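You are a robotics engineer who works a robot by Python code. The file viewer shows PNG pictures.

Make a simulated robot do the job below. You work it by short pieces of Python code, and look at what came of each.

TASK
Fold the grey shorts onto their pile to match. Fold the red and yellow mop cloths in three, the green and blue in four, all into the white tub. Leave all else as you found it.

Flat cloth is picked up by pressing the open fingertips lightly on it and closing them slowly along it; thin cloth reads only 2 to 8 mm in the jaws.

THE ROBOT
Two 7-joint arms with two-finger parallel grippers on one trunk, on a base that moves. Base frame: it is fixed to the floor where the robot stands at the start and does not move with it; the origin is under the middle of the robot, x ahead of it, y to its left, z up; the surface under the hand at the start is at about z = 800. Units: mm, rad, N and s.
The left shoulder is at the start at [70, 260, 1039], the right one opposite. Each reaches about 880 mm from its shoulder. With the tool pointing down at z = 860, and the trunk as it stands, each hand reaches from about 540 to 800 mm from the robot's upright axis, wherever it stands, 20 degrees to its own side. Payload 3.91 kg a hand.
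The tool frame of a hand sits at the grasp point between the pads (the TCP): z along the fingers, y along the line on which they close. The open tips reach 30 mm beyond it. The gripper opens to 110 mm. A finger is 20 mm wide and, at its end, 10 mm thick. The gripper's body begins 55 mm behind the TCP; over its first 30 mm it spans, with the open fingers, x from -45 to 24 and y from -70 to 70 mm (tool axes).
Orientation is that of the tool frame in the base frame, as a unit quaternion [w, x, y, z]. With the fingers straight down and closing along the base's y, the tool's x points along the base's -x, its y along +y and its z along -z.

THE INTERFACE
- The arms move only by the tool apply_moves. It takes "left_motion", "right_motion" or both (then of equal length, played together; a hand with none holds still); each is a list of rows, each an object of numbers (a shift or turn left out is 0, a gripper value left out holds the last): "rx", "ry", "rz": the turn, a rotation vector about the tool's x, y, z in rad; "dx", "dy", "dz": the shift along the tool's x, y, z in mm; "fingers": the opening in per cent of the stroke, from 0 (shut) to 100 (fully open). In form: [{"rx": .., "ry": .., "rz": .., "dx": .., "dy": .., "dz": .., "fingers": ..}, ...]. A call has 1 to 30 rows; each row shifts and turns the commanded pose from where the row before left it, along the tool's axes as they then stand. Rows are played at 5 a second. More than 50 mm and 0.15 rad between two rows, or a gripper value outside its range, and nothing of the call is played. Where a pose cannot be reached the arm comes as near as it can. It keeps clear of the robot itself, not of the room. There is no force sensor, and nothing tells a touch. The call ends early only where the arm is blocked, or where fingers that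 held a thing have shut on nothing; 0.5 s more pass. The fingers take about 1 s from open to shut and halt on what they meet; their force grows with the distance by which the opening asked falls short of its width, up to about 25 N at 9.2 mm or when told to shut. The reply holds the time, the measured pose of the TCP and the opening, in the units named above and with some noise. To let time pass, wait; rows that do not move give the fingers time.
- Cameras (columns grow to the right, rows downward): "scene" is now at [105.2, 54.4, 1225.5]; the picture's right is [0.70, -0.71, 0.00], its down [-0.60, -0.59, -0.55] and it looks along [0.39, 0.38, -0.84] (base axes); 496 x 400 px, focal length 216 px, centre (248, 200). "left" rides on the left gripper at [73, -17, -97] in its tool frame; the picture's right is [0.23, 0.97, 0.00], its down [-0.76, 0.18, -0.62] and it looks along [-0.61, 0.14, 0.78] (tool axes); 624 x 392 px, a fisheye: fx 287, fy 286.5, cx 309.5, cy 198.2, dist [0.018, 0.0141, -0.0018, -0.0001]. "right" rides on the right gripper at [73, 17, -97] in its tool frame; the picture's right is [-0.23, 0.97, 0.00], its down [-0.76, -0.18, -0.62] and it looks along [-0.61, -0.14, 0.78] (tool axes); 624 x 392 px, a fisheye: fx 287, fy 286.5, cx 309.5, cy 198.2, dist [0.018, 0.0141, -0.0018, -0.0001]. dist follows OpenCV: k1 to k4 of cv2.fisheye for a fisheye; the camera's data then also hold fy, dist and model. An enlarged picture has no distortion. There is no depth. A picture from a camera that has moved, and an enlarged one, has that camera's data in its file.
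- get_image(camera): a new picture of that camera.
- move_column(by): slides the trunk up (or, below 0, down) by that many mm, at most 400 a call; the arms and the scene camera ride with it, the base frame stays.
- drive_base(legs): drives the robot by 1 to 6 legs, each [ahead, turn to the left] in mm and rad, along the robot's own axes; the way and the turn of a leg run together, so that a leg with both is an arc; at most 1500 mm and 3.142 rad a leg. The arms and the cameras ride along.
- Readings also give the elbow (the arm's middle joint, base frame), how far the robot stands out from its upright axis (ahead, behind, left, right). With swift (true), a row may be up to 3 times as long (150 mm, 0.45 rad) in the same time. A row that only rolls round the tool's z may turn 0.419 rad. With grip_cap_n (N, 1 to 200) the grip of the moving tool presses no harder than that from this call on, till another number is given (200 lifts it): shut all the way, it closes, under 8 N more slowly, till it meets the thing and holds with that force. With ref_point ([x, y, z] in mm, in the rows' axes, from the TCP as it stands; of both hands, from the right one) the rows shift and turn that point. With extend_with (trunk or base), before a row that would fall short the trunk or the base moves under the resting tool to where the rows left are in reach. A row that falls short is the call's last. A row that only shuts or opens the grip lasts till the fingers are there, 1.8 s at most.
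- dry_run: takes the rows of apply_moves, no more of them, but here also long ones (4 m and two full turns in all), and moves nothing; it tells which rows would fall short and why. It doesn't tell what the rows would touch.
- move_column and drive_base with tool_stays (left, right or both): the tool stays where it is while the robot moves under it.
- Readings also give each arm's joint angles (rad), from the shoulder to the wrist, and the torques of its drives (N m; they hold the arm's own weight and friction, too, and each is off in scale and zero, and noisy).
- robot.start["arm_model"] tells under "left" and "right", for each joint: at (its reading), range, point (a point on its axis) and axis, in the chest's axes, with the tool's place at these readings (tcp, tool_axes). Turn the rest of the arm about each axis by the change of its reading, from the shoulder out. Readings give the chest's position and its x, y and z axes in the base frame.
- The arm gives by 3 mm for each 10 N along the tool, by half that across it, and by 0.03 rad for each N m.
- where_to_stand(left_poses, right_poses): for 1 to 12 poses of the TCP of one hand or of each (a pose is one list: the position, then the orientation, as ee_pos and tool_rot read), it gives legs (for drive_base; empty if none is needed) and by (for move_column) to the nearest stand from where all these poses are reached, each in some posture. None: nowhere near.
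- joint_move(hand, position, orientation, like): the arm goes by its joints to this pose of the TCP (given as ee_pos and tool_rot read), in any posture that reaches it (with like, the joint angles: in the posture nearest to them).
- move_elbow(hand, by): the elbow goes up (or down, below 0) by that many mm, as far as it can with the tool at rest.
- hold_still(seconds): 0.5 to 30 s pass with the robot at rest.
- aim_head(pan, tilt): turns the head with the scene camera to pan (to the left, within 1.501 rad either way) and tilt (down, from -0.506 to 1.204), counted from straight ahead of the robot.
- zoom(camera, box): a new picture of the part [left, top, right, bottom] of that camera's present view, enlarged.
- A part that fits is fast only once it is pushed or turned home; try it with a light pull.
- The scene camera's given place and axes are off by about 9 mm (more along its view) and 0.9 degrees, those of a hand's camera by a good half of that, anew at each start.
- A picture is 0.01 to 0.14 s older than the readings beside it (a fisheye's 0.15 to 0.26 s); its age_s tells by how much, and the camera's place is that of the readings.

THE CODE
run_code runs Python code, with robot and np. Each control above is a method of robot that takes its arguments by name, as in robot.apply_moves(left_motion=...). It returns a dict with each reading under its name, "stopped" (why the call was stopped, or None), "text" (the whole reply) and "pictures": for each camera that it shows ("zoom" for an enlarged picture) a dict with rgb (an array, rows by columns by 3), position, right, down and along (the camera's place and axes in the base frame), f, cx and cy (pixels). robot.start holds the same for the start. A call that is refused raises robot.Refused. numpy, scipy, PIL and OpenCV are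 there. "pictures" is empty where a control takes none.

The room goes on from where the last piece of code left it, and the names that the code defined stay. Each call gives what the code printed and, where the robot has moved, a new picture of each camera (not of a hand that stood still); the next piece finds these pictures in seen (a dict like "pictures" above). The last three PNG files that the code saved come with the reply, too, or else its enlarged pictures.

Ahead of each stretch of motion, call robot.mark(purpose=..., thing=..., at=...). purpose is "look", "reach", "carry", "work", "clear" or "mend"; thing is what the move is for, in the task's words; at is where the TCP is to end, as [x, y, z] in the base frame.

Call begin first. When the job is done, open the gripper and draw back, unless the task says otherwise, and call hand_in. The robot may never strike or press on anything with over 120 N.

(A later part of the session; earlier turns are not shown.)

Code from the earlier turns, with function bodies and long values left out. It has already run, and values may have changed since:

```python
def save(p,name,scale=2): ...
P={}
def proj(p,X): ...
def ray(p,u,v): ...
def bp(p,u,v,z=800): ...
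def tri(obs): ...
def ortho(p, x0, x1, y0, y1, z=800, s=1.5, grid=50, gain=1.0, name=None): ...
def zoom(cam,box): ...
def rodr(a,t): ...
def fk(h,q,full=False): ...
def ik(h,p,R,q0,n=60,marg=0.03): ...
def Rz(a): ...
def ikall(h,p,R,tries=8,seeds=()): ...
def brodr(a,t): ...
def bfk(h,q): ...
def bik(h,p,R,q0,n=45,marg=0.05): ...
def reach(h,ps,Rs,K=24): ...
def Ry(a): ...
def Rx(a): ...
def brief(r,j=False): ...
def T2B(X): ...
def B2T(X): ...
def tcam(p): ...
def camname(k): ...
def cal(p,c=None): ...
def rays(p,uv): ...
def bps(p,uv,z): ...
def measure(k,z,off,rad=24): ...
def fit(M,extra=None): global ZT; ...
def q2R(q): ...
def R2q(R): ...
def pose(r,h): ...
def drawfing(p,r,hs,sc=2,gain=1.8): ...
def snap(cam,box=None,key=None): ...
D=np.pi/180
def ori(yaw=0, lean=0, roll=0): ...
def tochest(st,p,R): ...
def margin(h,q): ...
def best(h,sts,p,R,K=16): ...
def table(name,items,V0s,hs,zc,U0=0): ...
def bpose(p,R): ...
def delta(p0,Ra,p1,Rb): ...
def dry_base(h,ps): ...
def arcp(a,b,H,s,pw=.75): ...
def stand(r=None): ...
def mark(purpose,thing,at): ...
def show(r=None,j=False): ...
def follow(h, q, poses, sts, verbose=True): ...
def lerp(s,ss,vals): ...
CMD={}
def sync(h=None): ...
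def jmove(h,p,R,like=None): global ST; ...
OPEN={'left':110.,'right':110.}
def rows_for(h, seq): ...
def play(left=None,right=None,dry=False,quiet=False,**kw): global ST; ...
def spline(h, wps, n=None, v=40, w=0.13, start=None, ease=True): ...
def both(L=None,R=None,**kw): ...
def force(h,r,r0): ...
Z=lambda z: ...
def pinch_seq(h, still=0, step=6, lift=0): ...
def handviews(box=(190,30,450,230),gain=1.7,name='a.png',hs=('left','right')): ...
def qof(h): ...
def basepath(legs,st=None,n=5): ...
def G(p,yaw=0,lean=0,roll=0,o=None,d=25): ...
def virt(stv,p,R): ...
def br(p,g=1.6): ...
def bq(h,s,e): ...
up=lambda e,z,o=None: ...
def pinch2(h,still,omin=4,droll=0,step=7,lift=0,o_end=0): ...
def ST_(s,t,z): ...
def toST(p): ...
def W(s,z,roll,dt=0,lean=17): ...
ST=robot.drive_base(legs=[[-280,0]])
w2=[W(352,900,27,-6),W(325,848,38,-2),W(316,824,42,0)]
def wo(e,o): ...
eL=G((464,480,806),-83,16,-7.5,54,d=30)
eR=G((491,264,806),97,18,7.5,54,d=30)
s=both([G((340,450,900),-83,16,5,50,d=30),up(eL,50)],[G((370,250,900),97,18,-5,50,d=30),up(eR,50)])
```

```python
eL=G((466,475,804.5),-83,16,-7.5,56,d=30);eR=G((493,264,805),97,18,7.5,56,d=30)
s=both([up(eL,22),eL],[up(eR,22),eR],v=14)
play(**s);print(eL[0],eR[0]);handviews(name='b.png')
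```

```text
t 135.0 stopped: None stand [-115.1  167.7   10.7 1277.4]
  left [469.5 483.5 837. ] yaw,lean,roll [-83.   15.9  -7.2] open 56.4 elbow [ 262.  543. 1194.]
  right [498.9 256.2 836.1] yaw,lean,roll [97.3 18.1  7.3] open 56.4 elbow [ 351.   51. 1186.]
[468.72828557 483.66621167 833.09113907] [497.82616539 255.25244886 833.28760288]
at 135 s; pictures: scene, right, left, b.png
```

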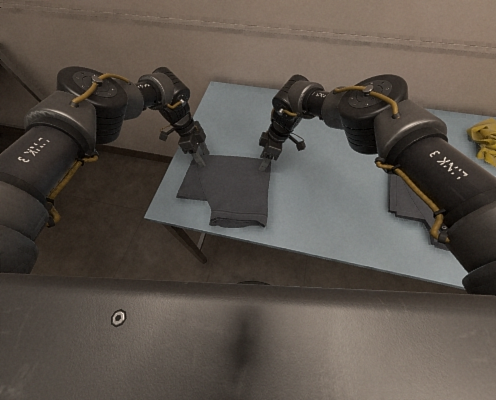

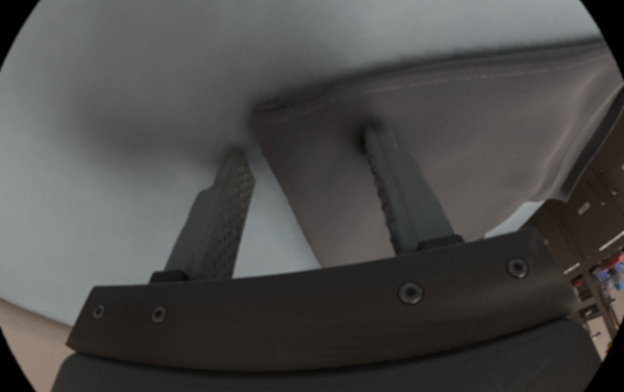

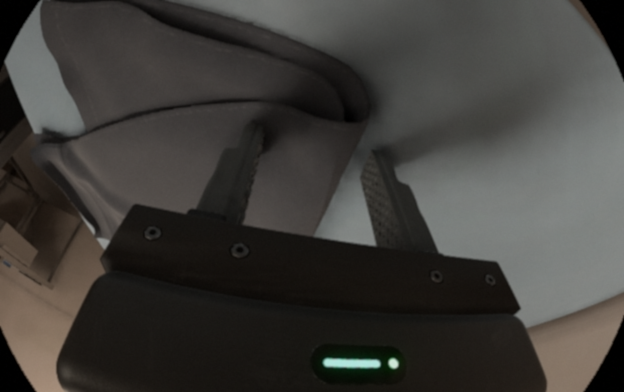

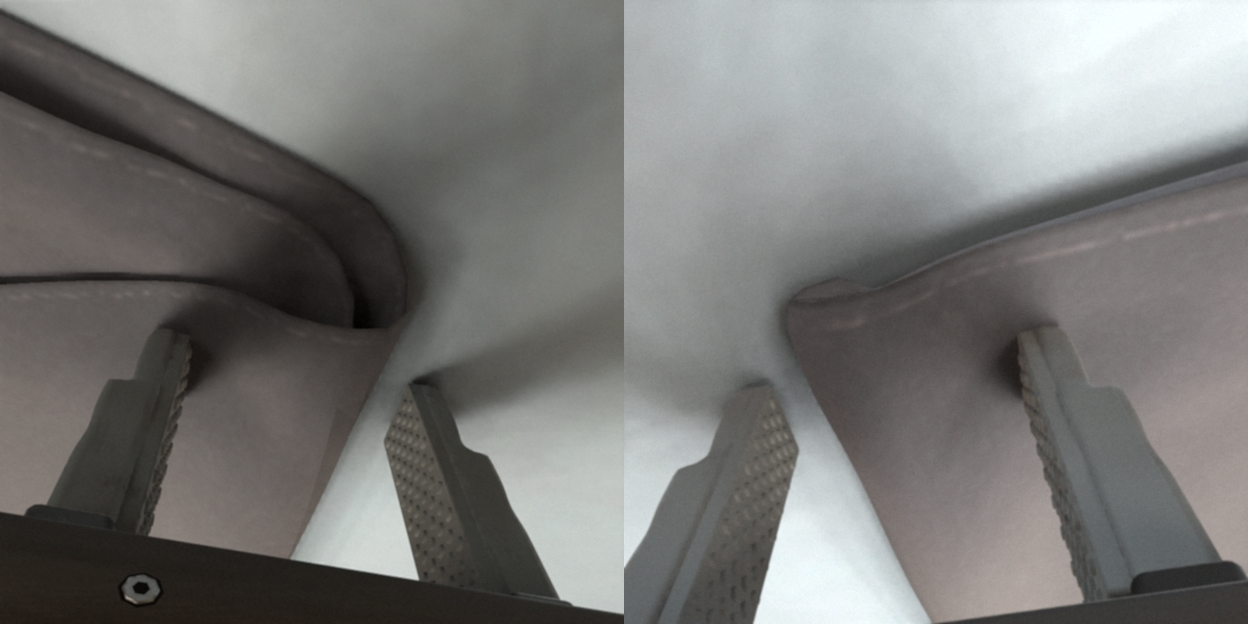

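```python
sl=pinch2('left',-1,12,-9,lift=1.5);sr=pinch2('right',1,12,9,lift=1)
play(left=sl,right=sr);handviews(name='a.png')
tip=lambda h:CMD[h][0]+30*CMD[h][1][:,2]
gl,gr=tip('left'),tip('right');print(gl,gr)
ax=np.array([np.cos(7*D),np.sin(7*D),0])
if min(ST['left_opening'],ST['right_opening'])>4:
    mark('carry','grey shorts: folded packet',gl+Z(130))
    s=both([G(gl+Z(35)-ax*4,-83,16,-14,d=30),G(gl+Z(110)-ax*28,-83,16,-8,d=30)],[G(gr+Z(35)-ax*4,97,18,14,d=30),G(gr+Z(110)-ax*28,97,18,8,d=30)],v=22)
    if play(**s,dry=True): play(**s);handviews(box=(120,0,500,260),name='b.png')
```

```text
t 137.4 stopped: None stand [-114.5  167.6   10.7 1278.4]
  left [453.6 480.5 839.2] yaw,lean,roll [-82.9  16.3 -16.1] open 8.6 elbow [ 268.  504. 1181.]
  right [481.7 254.2 836.2] yaw,lean,roll [97.1 18.2 16.3] open 13.7 elbow [ 336.   78. 1176.]
[444.16398466 472.31887445 806.        ] [471.16398466 261.31887445 806.        ]
dry: every row is in reach
t 139.7 stopped: None stand [-112.5  168.2   10.7 1277. ]
  left [420.3 477.3 943.9] yaw,lean,roll [-82.9  15.9  -8.1] open 7.2 elbow [ 231.  636. 1275.]
  right [449.6 249.2 943.3] yaw,lean,roll [97.  18.1  8.1] open 13.0 elbow [ 381.  -29. 1263.]
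at 140 s; pictures: scene, right, left, a.png, b.png
```

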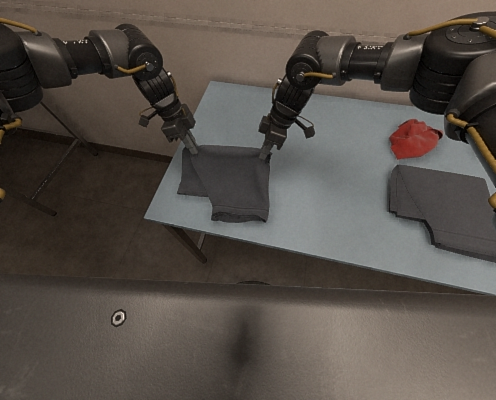

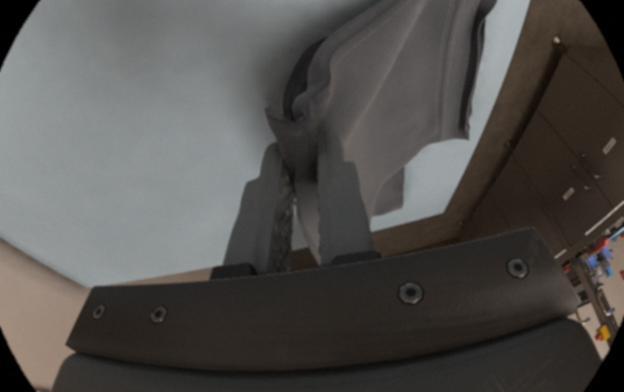

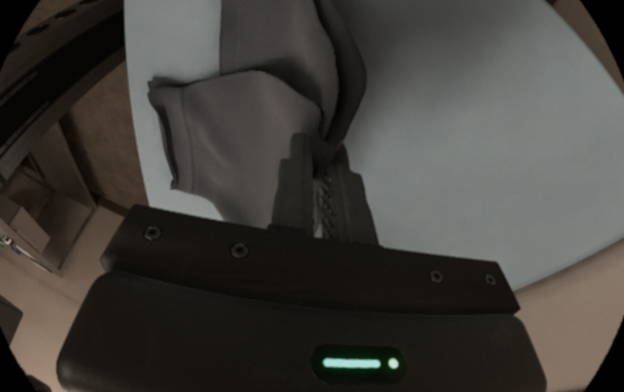

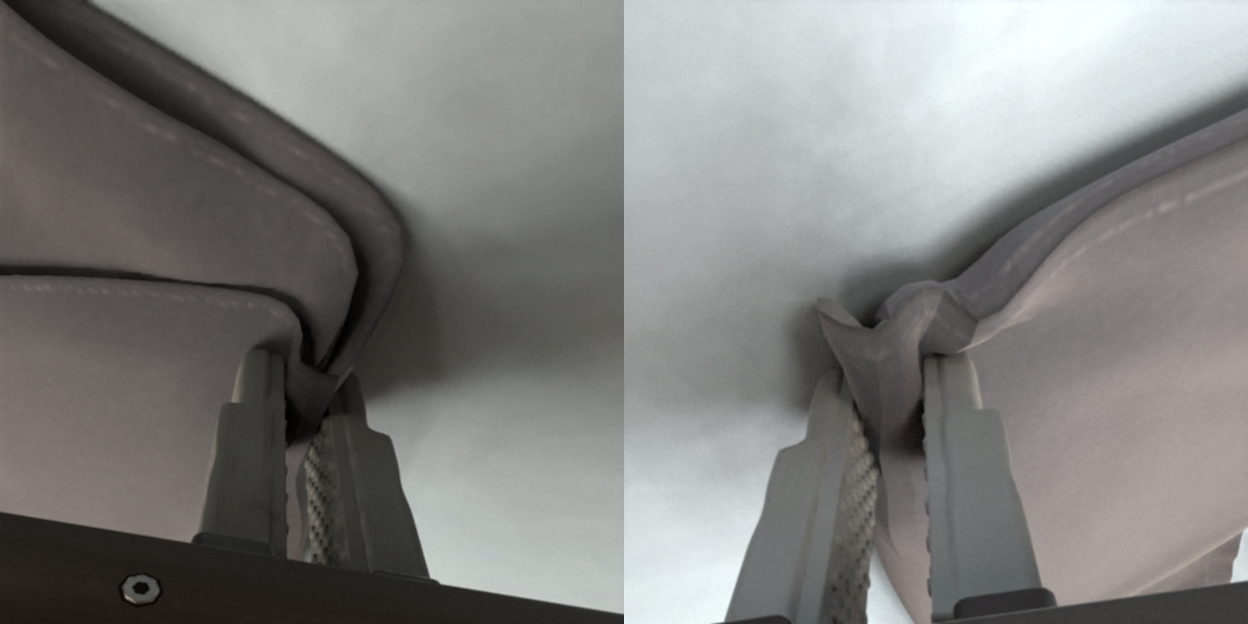

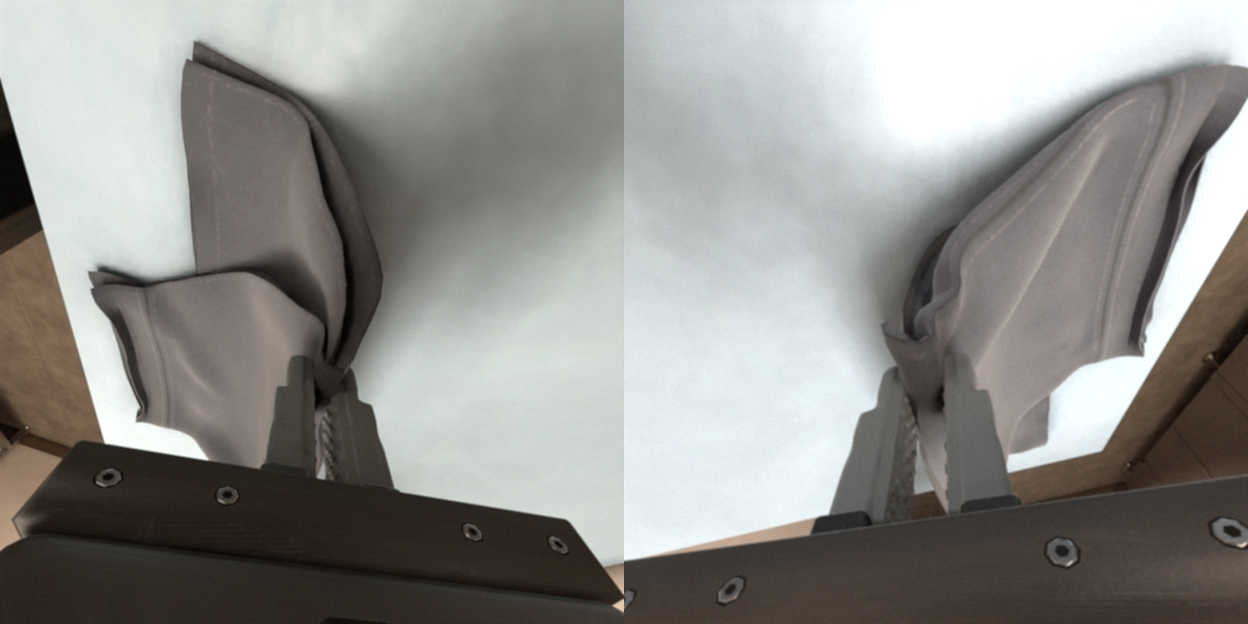

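```python
st=stand()
def RB(x,y,z,st=None):
    st=st or stand();return Rz(st[2]*D)@np.array([x,y,0.])+[st[0],st[1],z]
h0=st[2];half=np.linalg.norm(gl-gr)/2;print(half)
s=both([G(gl+Z(190)-ax*95,-83,16,0,d=30),G(RB(400,half+50,1055),h0-90,16,5,d=30)],
       [G(gr+Z(190)-ax*95,97,18,0,d=30),G(RB(400,-half+50,1055),h0+90,18,-5,d=30)],v=26)
ok=play(**s,dry=True)
if not ok:
    pass
# preview the lay-down with my own model
lay=[(295,1075,5),(305,1055,3),(370,1020,-2),(440,962,-8),(500,900,-14),(535,858,-18),(547,837,-20)]
for zc in(1310,1357):
  for yc in(0,50):
    sv=(-75,-342.5-yc,0,zc)
    out=[]
    for h,V,yw,sg in(('left',-236,-90,1),('right',-449,90,-1)):
        ps=[G((U,V,z),yw,17,sg*r_,d=30)[:2] for U,z,r_ in lay]
        o=follow(h,qof(h),ps,[sv]*9,False);out.append([round(float(margin(h,a.copy())),2) if k else -1 for a,k,_ in o])
    print(zc,yc,out)
```

```text
106.36023693091323
dry: every row is in reach
1310 0 [[0.03, 0.11, 0.44, 0.51, 0.39, 0.1, -1], [0.04, 0.11, 0.44, 0.51, 0.39, 0.1, -1]]
1310 50 [[0.01, 0.07, 0.4, 0.49, 0.44, 0.13, -1], [0.11, 0.17, 0.49, 0.48, 0.28, 0.02, -1]]
1357 0 [[0.06, 0.15, 0.48, 0.52, 0.35, -1, -1], [0.07, 0.15, 0.48, 0.53, 0.35, -1, -1]]
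1357 50 [[0.02, 0.11, 0.45, 0.51, 0.44, -1, -1], [0.13, 0.21, 0.51, 0.47, 0.23, -1, -1]]
at 140 s; pictures: scene
```

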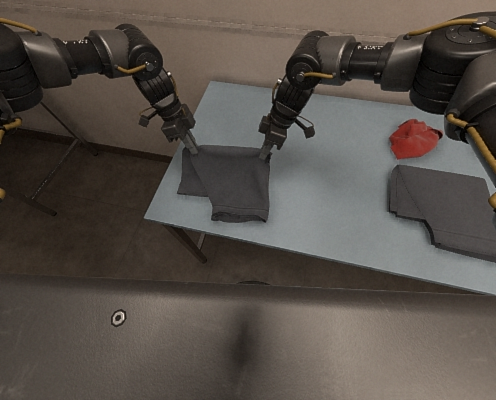

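```python
s=both([G(gl+Z(190)-ax*85,-83,16,-5,d=30),G(RB(425,half+20,1085),h0-90,16,-5,d=30)],
       [G(gr+Z(190)-ax*85,97,18,5,d=30),G(RB(425,-half+20,1085),h0+90,18,5,d=30)],v=26)
if play(**s,dry=True):
    mark('carry','grey shorts: folded packet',(546,-343,867))
    play(**s);show(j=True);handviews(box=(120,0,500,260),name='b.png')
    a=snap('scene',[130,60,370,290],'sa');save(br(a,1.4),'a.png',2)
```

```text
dry: every row is in reach
t 142.7 stopped: None stand [-112.6  168.5   10.7 1277.7]
  left [ 284.3  380.  1112.9] yaw,lean,roll [-79.6  15.8  -5.1] open 7.2 elbow [ 190.  673. 1371.]
  right [ 326.8  154.5 1112.7] yaw,lean,roll [100.7  18.    4.8] open 13.0 elbow [ 362. -162. 1371.]
t 142.7 stopped: None stand [-112.6  168.5   10.7 1277.7]
  left [ 284.3  380.  1112.9] yaw,lean,roll [-79.6  15.8  -5.1] open 7.2 elbow [ 190.  673. 1371.]
     q [1.861, 0.574, -1.637, 2.136, -1.227, 0.333, 1.653] tau [19.27, -0.57, 8.43, -1.87, 0.59, 0.17, -0.01]
  right [ 326.8  154.5 1112.7] yaw,lean,roll [100.7  18.    4.8] open 13.0 elbow [ 362. -162. 1371.]
     q [1.847, 0.496, -1.628, 2.112, -1.176, 0.298, 1.721] tau [20.89, -1.16, 7.11, -1.39, 0.48, 0.11, -0.07]
at 145 s; pictures: scene, right, left, b.png, a.png
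```

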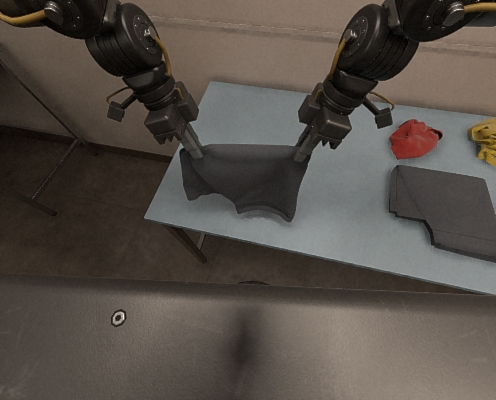

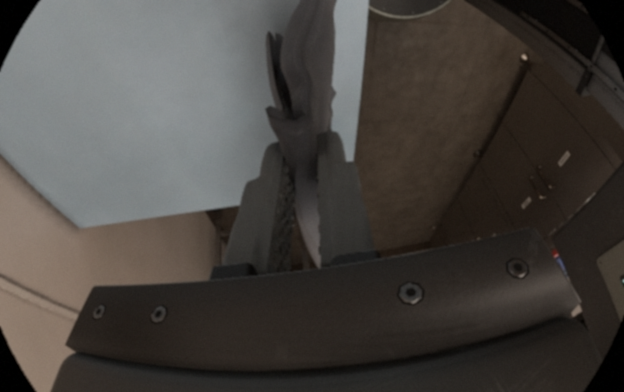

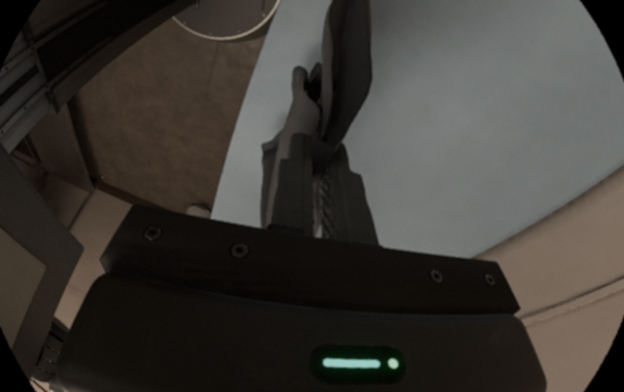

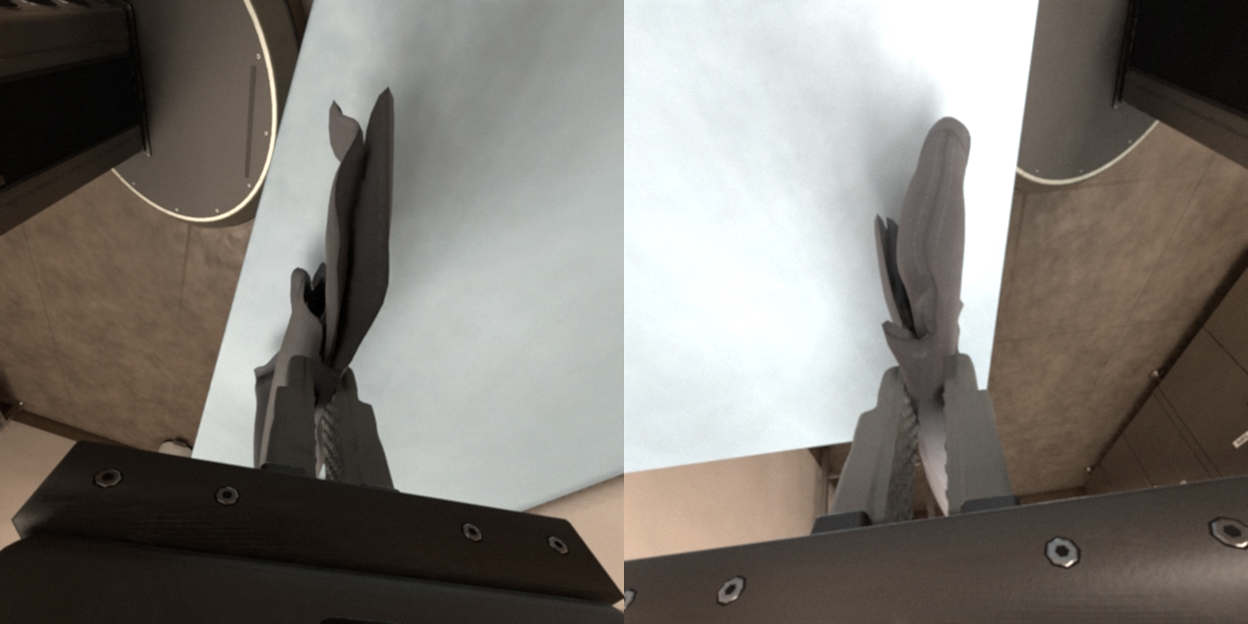

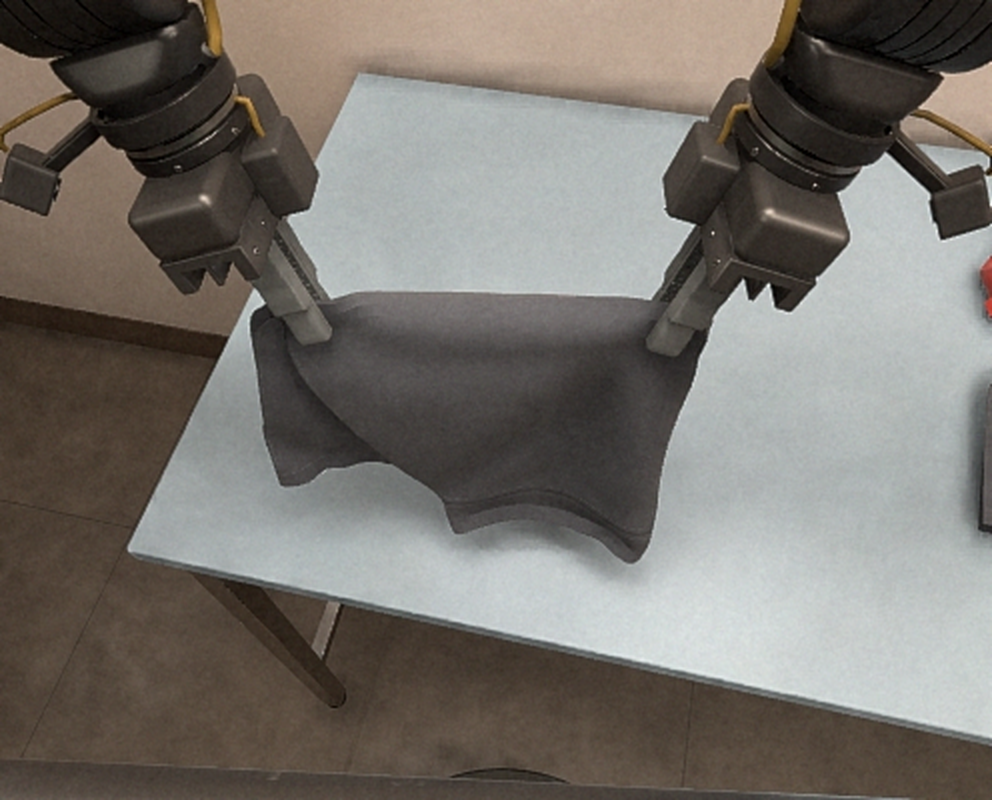

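```python
def goto(U,V,h,back=None,**kw):
    global ST
    st=stand();d=np.array([U-st[0],V-st[1]]);L=np.linalg.norm(d);a=np.arctan2(d[1],d[0])/D
    wrap=lambda x:(x+180)%360-180
    opts=[(abs(wrap(a+o-st[2]))+abs(wrap(h-a-o)),o) for o in(0,180)]
    o=min(opts)[1] if back is None else(180 if back else 0)
    legs=[[0,wrap(a+o-st[2])*D],[L*(-1 if o else 1),0],[0,wrap(h-a-o)*D]]
    legs=[[float(x),float(y)] for x,y in legs];print('legs',np.round(legs,2).tolist())
    ST=robot.drive_base(legs=legs,**kw);sync();show()
goto(-130,-362,0)
handviews(box=(120,0,500,260),name='b.png')
a=snap('scene',[130,60,370,290],'sa');save(br(a,1.4),'a.png',2)
```

```text
legs [[0.0, 1.35], [-530.83, 0.0], [0.0, -1.54]]
t 155.6 stopped: None stand [-1.2340e+02 -3.5700e+02  9.0000e-01  1.2777e+03]
  left [ 303.3 -215.6 1112.9] yaw,lean,roll [-88.9  15.9  -5.1] open 7.0 elbow [ 261.   89. 1370.]
  right [ 307.7 -445.2 1112.7] yaw,lean,roll [90.9 18.1  5.1] open 7.7 elbow [ 288. -763. 1370.]
at 156 s; pictures: scene, right, left, b.png, a.png
```

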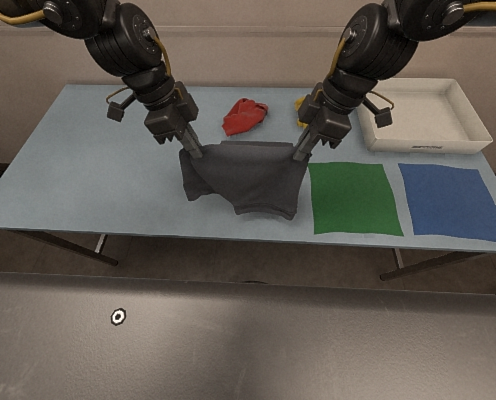

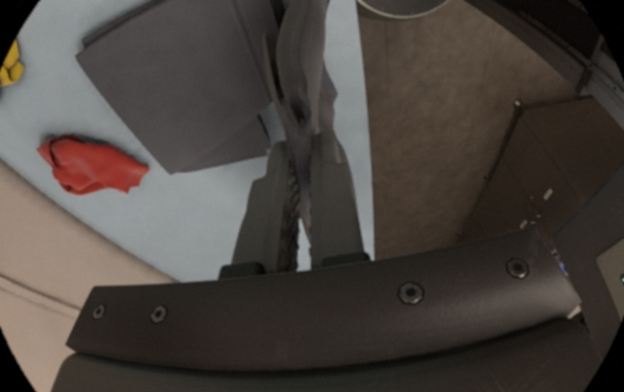

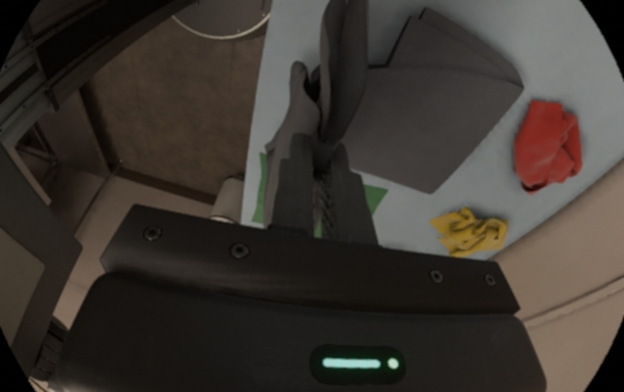

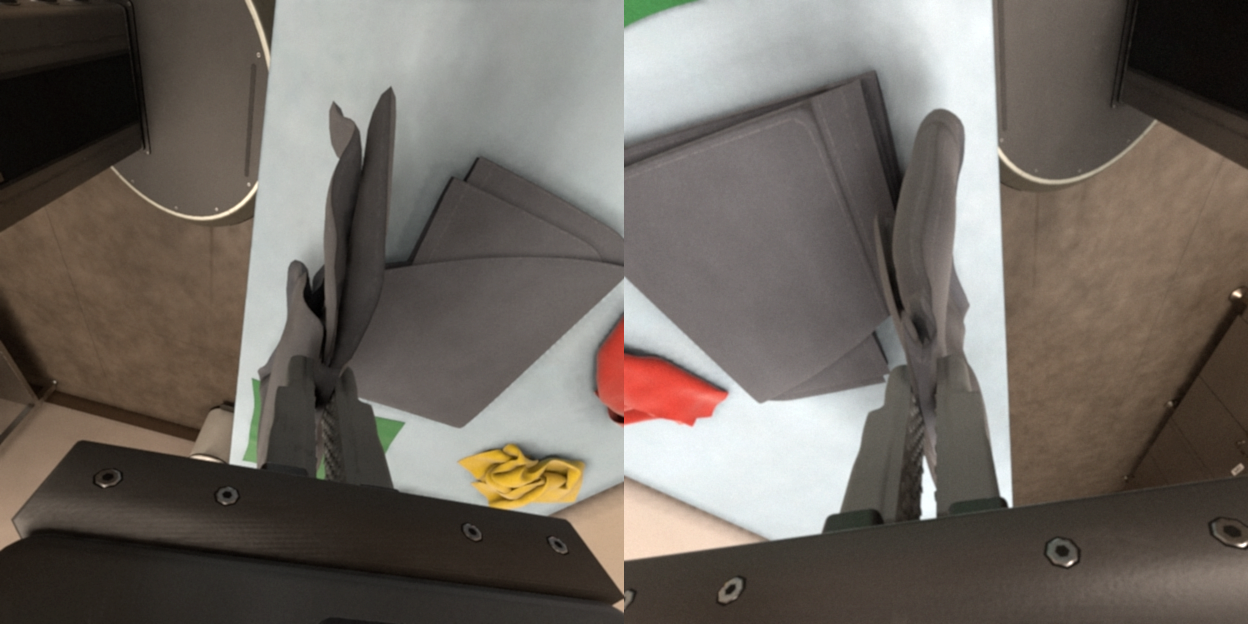

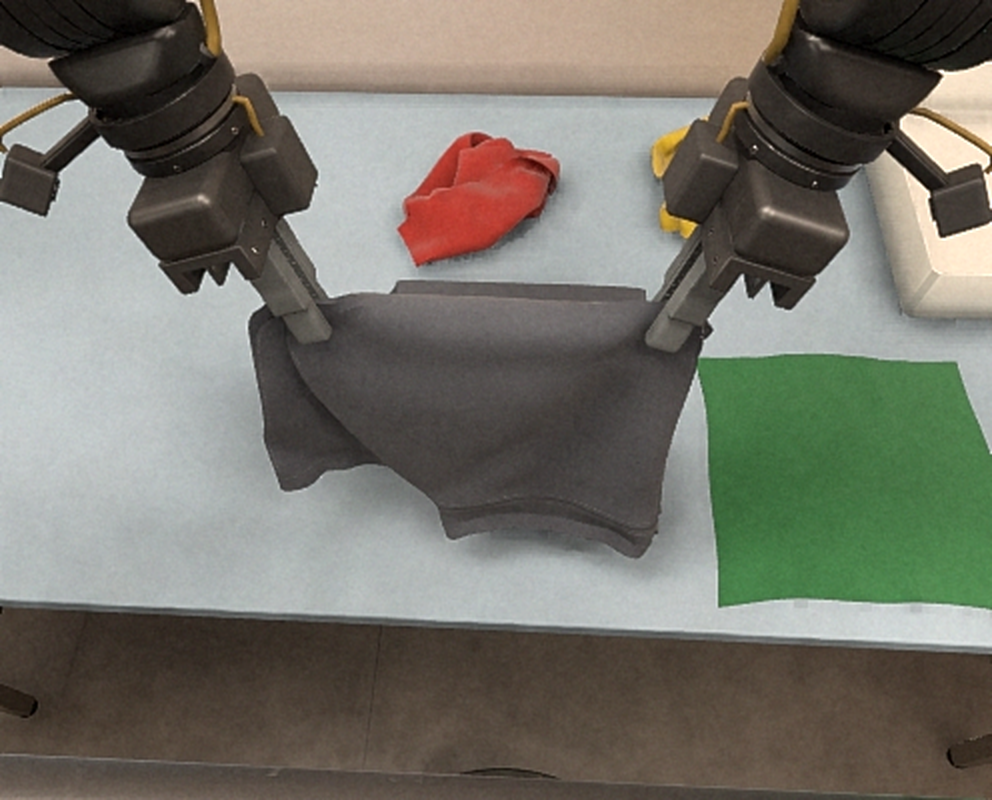

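```python
l=cal(snap('left',(120,0,500,260)));r_=cal(snap('right',(120,0,500,260)));c=cal(P['sa'])
print('waist R',tri([(c,645/2,552/2),(r_,945-624,113)]))
print('waist L',tri([(c,447/2,536/2),(l,297,265)]))
print('hem outer',tri([(c,283/2,489/2),(l,334,102)]))
print(tip('left'),tip('right'))
handviews(box=(240,70,380,210),name='a.png')
```

```text
waist R (array([ 255.77560862, -461.80634742,  857.10922102]), [array([-1.3, -1. ]), array([ 1.7, -5. ])])
waist L (array([ 265.90864704, -294.67510276,  847.99052029]), [array([ 1. , -1.2]), array([-1.4, -2.5])])
hem outer (array([ 272.10920323, -161.05037087,  907.61469521]), [array([-0.,  0.]), array([0. , 0.1])])
[ 300.91660714 -223.81889828 1084.15474464] [ 304.99893548 -435.89568573 1084.28831984]
at 156 s; pictures: a.png
```

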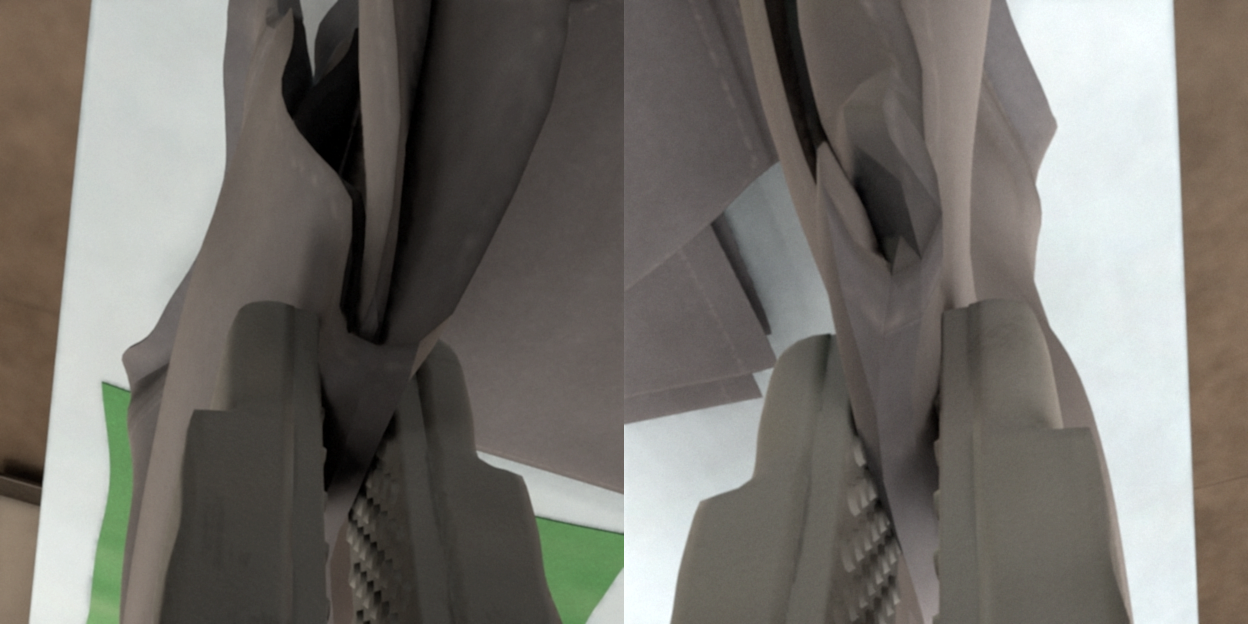

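```python
def W(U,z,roll,dV=0,o=None): return G((U,-236+dV,z),-90,16,roll,o,d=30),G((U,-448.5+dV,z),90,18,-roll,o,d=30)
w=[W(335,1072,-5),W(350,1054,-5),W(397,1020,-6),W(450,965,-7)];w2=[W(500,903,-8),W(535,860,-8),W(547,840,-8)]
play(**both([x[0] for x in w+w2],[x[1] for x in w+w2],v=22),dry=True)
s=both([x[0] for x in w],[x[1] for x in w],v=18)
mark('carry','grey shorts: onto the pile',(546,-343,867))
play(**s);handviews(box=(120,0,500,260),name='b.png')
a=snap('scene',[150,100,350,260],'sa');save(br(a,1.4),'a.png',2)
```

```text
dry: left hand would fall short: row 19 (row 19: joint 3 at its end (1 is at the shoulder); short by 6.0 mm and 0.0 rad; another posture of the arm reaches the last pose; with extend_with the robot looks for a place from which the rows are in reach)
t 159.7 stopped: None stand [-1.233e+02 -3.567e+02  9.000e-01  1.279e+03]
  left [ 453.3 -227.9  993.5] yaw,lean,roll [-89.9  16.1  -7. ] open 7.0 elbow [ 307.    4. 1301.]
  right [ 453.  -457.4  993.7] yaw,lean,roll [90.4 18.1  7. ] open 7.7 elbow [ 318. -708. 1301.]
at 160 s; pictures: scene, right, left, b.png, a.png
```

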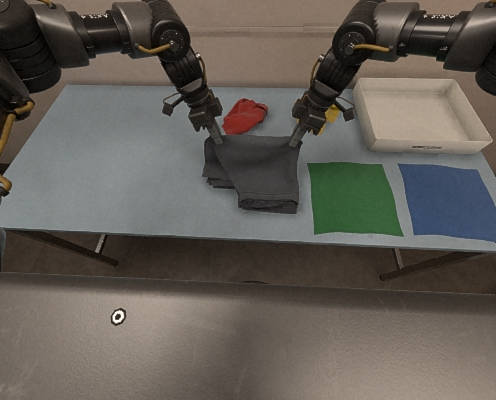

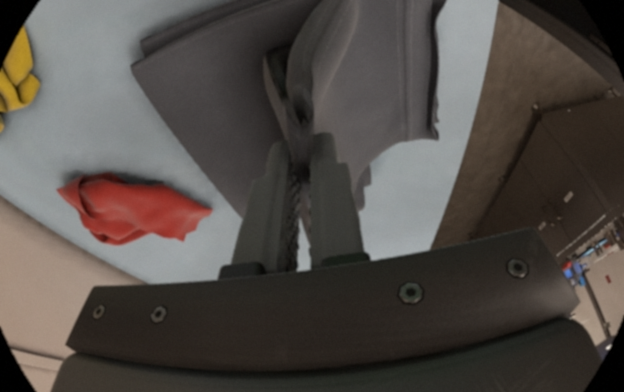

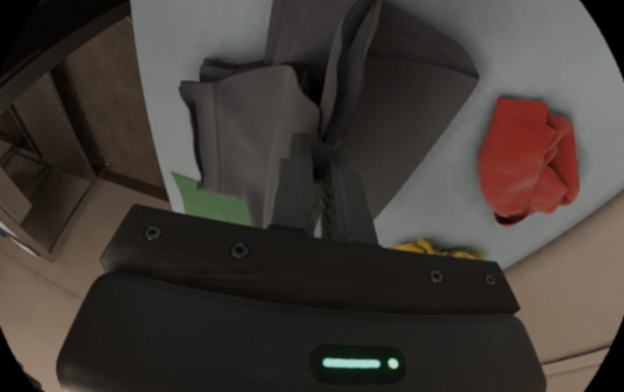

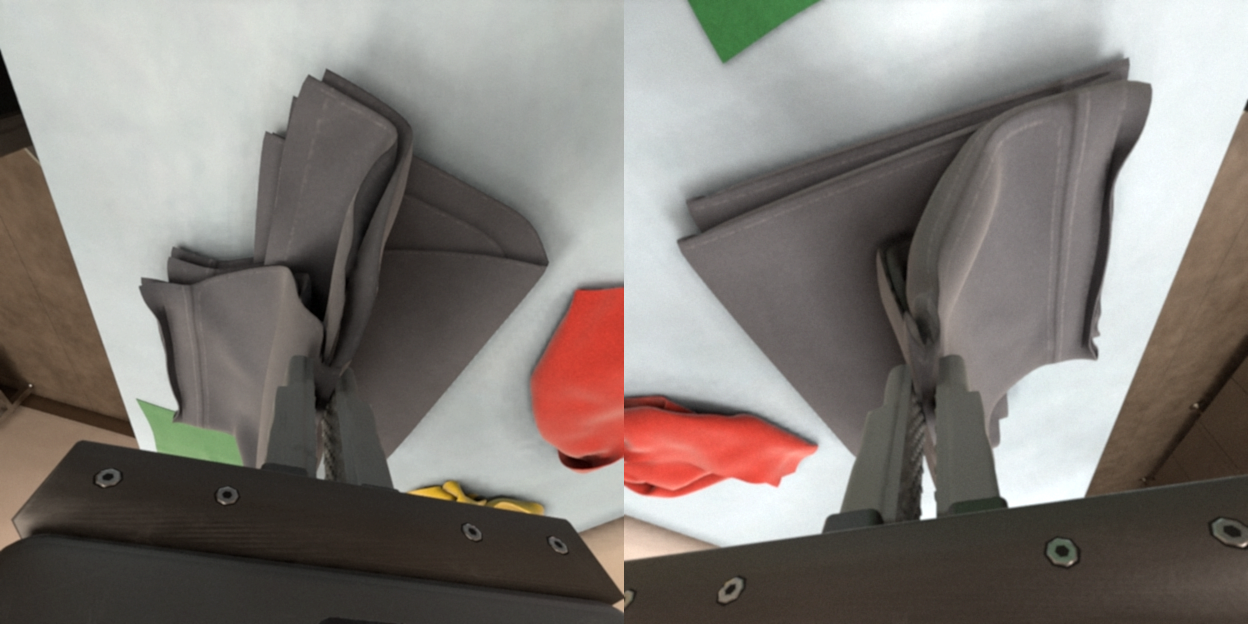

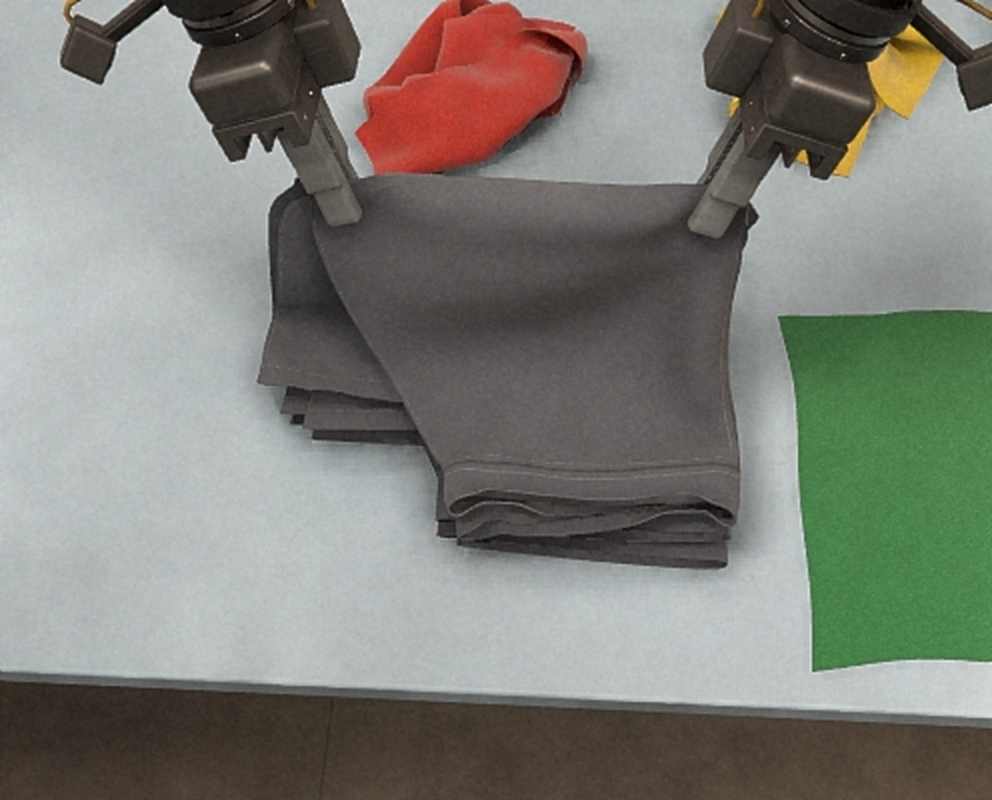

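```python
ST=robot.drive_base(legs=[[115,0]],tool_stays='both');show();sync()
w2=[W(500,905,-12),W(535,862,-20),W(546,842,-25)]
s=both([x[0] for x in w2],[x[1] for x in w2],v=18)
if play(**s,dry=True):
    play(**s);handviews(box=(120,0,500,260),name='b.png')
    a=snap('scene',[150,100,350,290],'sa');save(br(a,1.4),'a.png',2)
```

```text
t 162.8 stopped: None stand [-9.6000e+00 -3.5500e+02  1.0000e+00  1.2763e+03]
  left [ 451.8 -227.2  993.6] yaw,lean,roll [-89.8  16.3  -6.9] open 7.0 elbow [ 400.   65. 1292.]
  right [ 451.8 -457.1  994. ] yaw,lean,roll [90.6 18.2  7.1] open 7.7 elbow [ 414. -762. 1287.]
dry: every row is in reach
t 165.8 stopped: None stand [-1.1700e+01 -3.5540e+02  1.0000e+00  1.2765e+03]
  left [ 557.6 -230.1  873. ] yaw,lean,roll [-90.1  16.3 -25.2] open 7.2 elbow [ 429. -116. 1206.]
  right [ 556.9 -458.8  872.6] yaw,lean,roll [89.9 18.1 25.4] open 8.4 elbow [ 438. -601. 1207.]
at 166 s; pictures: scene, right, left, b.png, a.png
```

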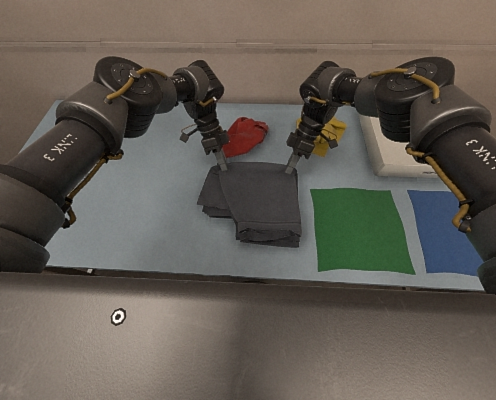

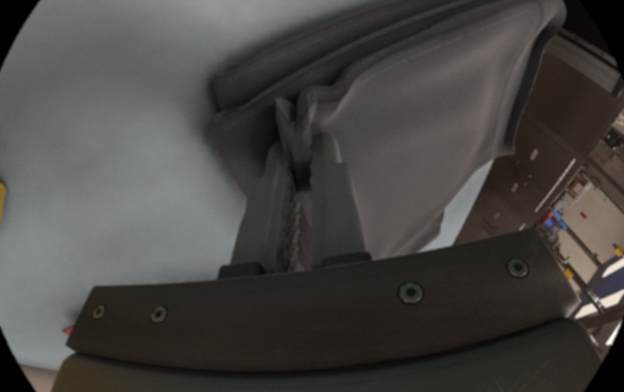

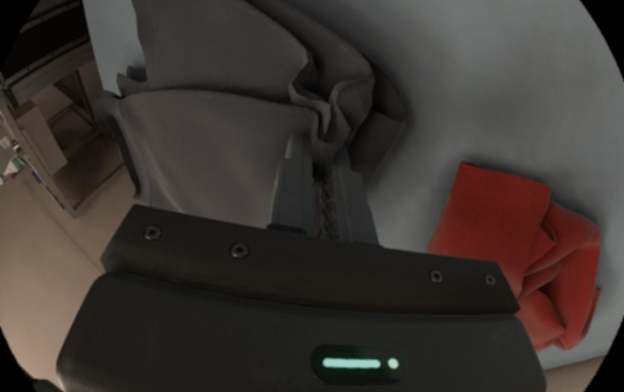

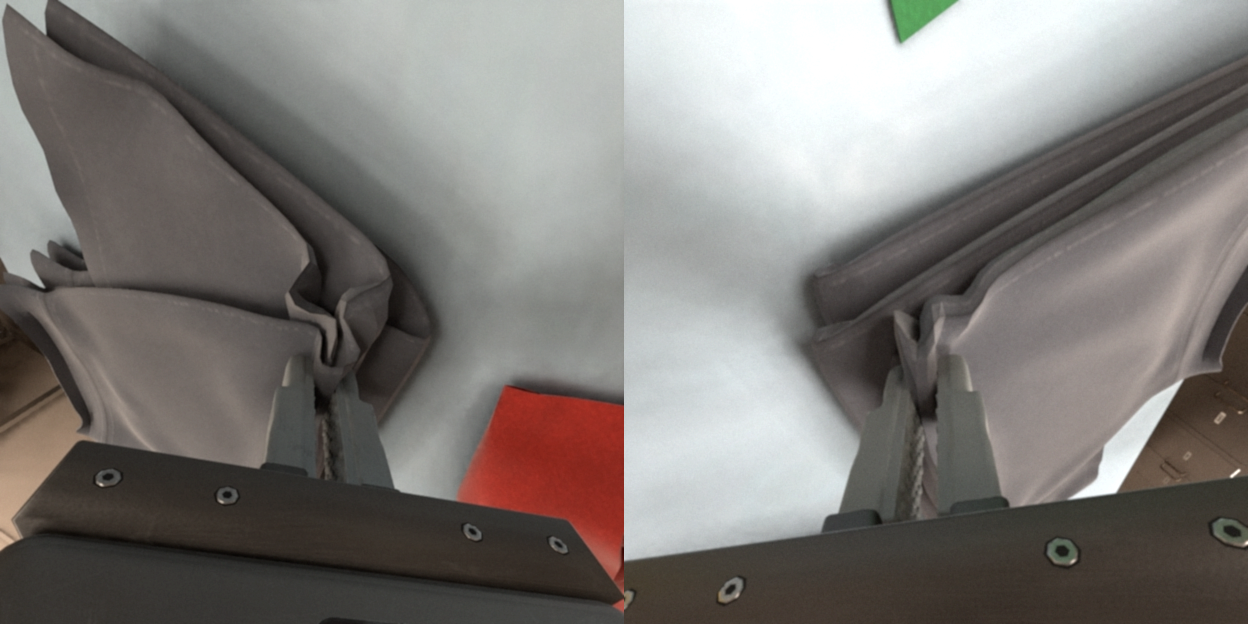

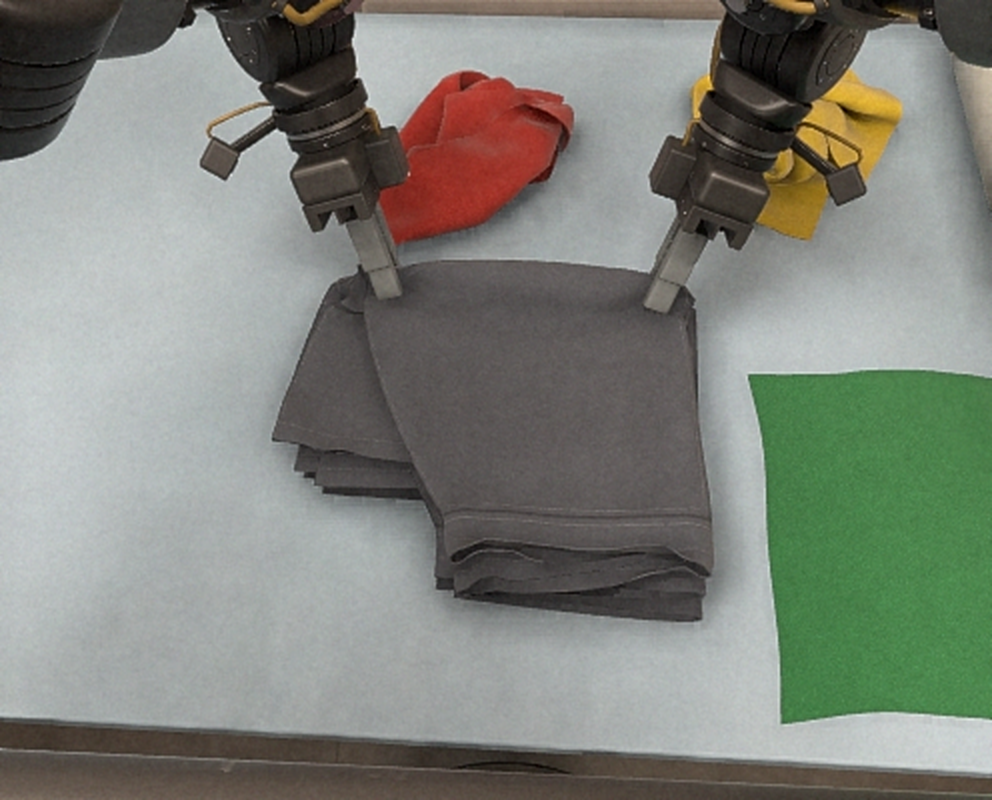

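```python
s={}
for i,h in enumerate(('left','right')):
    a=[W(550,850,-25)[i],W(555,851,-25)[i],W(557,852,-25,o=14)[i],W(561,853,-24,o=24)[i]];OPEN[h]=24
    s[h]=a+spline(h,[W(585,851,-15,o=24)[i],W(610,852,-6,o=24)[i],W(622,925,0,(25,-25)[i],o=45)[i]],start=a[-1][:2],n=10)
if play(**s,dry=True):
    mark('clear','grey shorts',s['left'][-1][0])
    play(**s);handviews(box=(60,0,560,300),name='b.png')
    a=snap('scene',[160,110,340,270],'sa');save(br(a,1.4),'a.png',2)
    _=ortho(cal(a),270,640,-530,-120,z=845,s=2,gain=1.6,name='c.png')
```

```text
dry: every row is in reach
t 170.0 stopped: None stand [-9.4000e+00 -3.5500e+02  1.0000e+00  1.2768e+03]
  left [ 622.  -203.   953.9] yaw,lean,roll [-90.   16.    0.2] open 45.8 elbow [ 425.   -5. 1270.]
  right [ 623.  -482.6  953.3] yaw,lean,roll [89.9 18.1 -0.2] open 45.8 elbow [ 434. -701. 1273.]
at 170 s; pictures: scene, right, left, b.png, a.png, c.png
```

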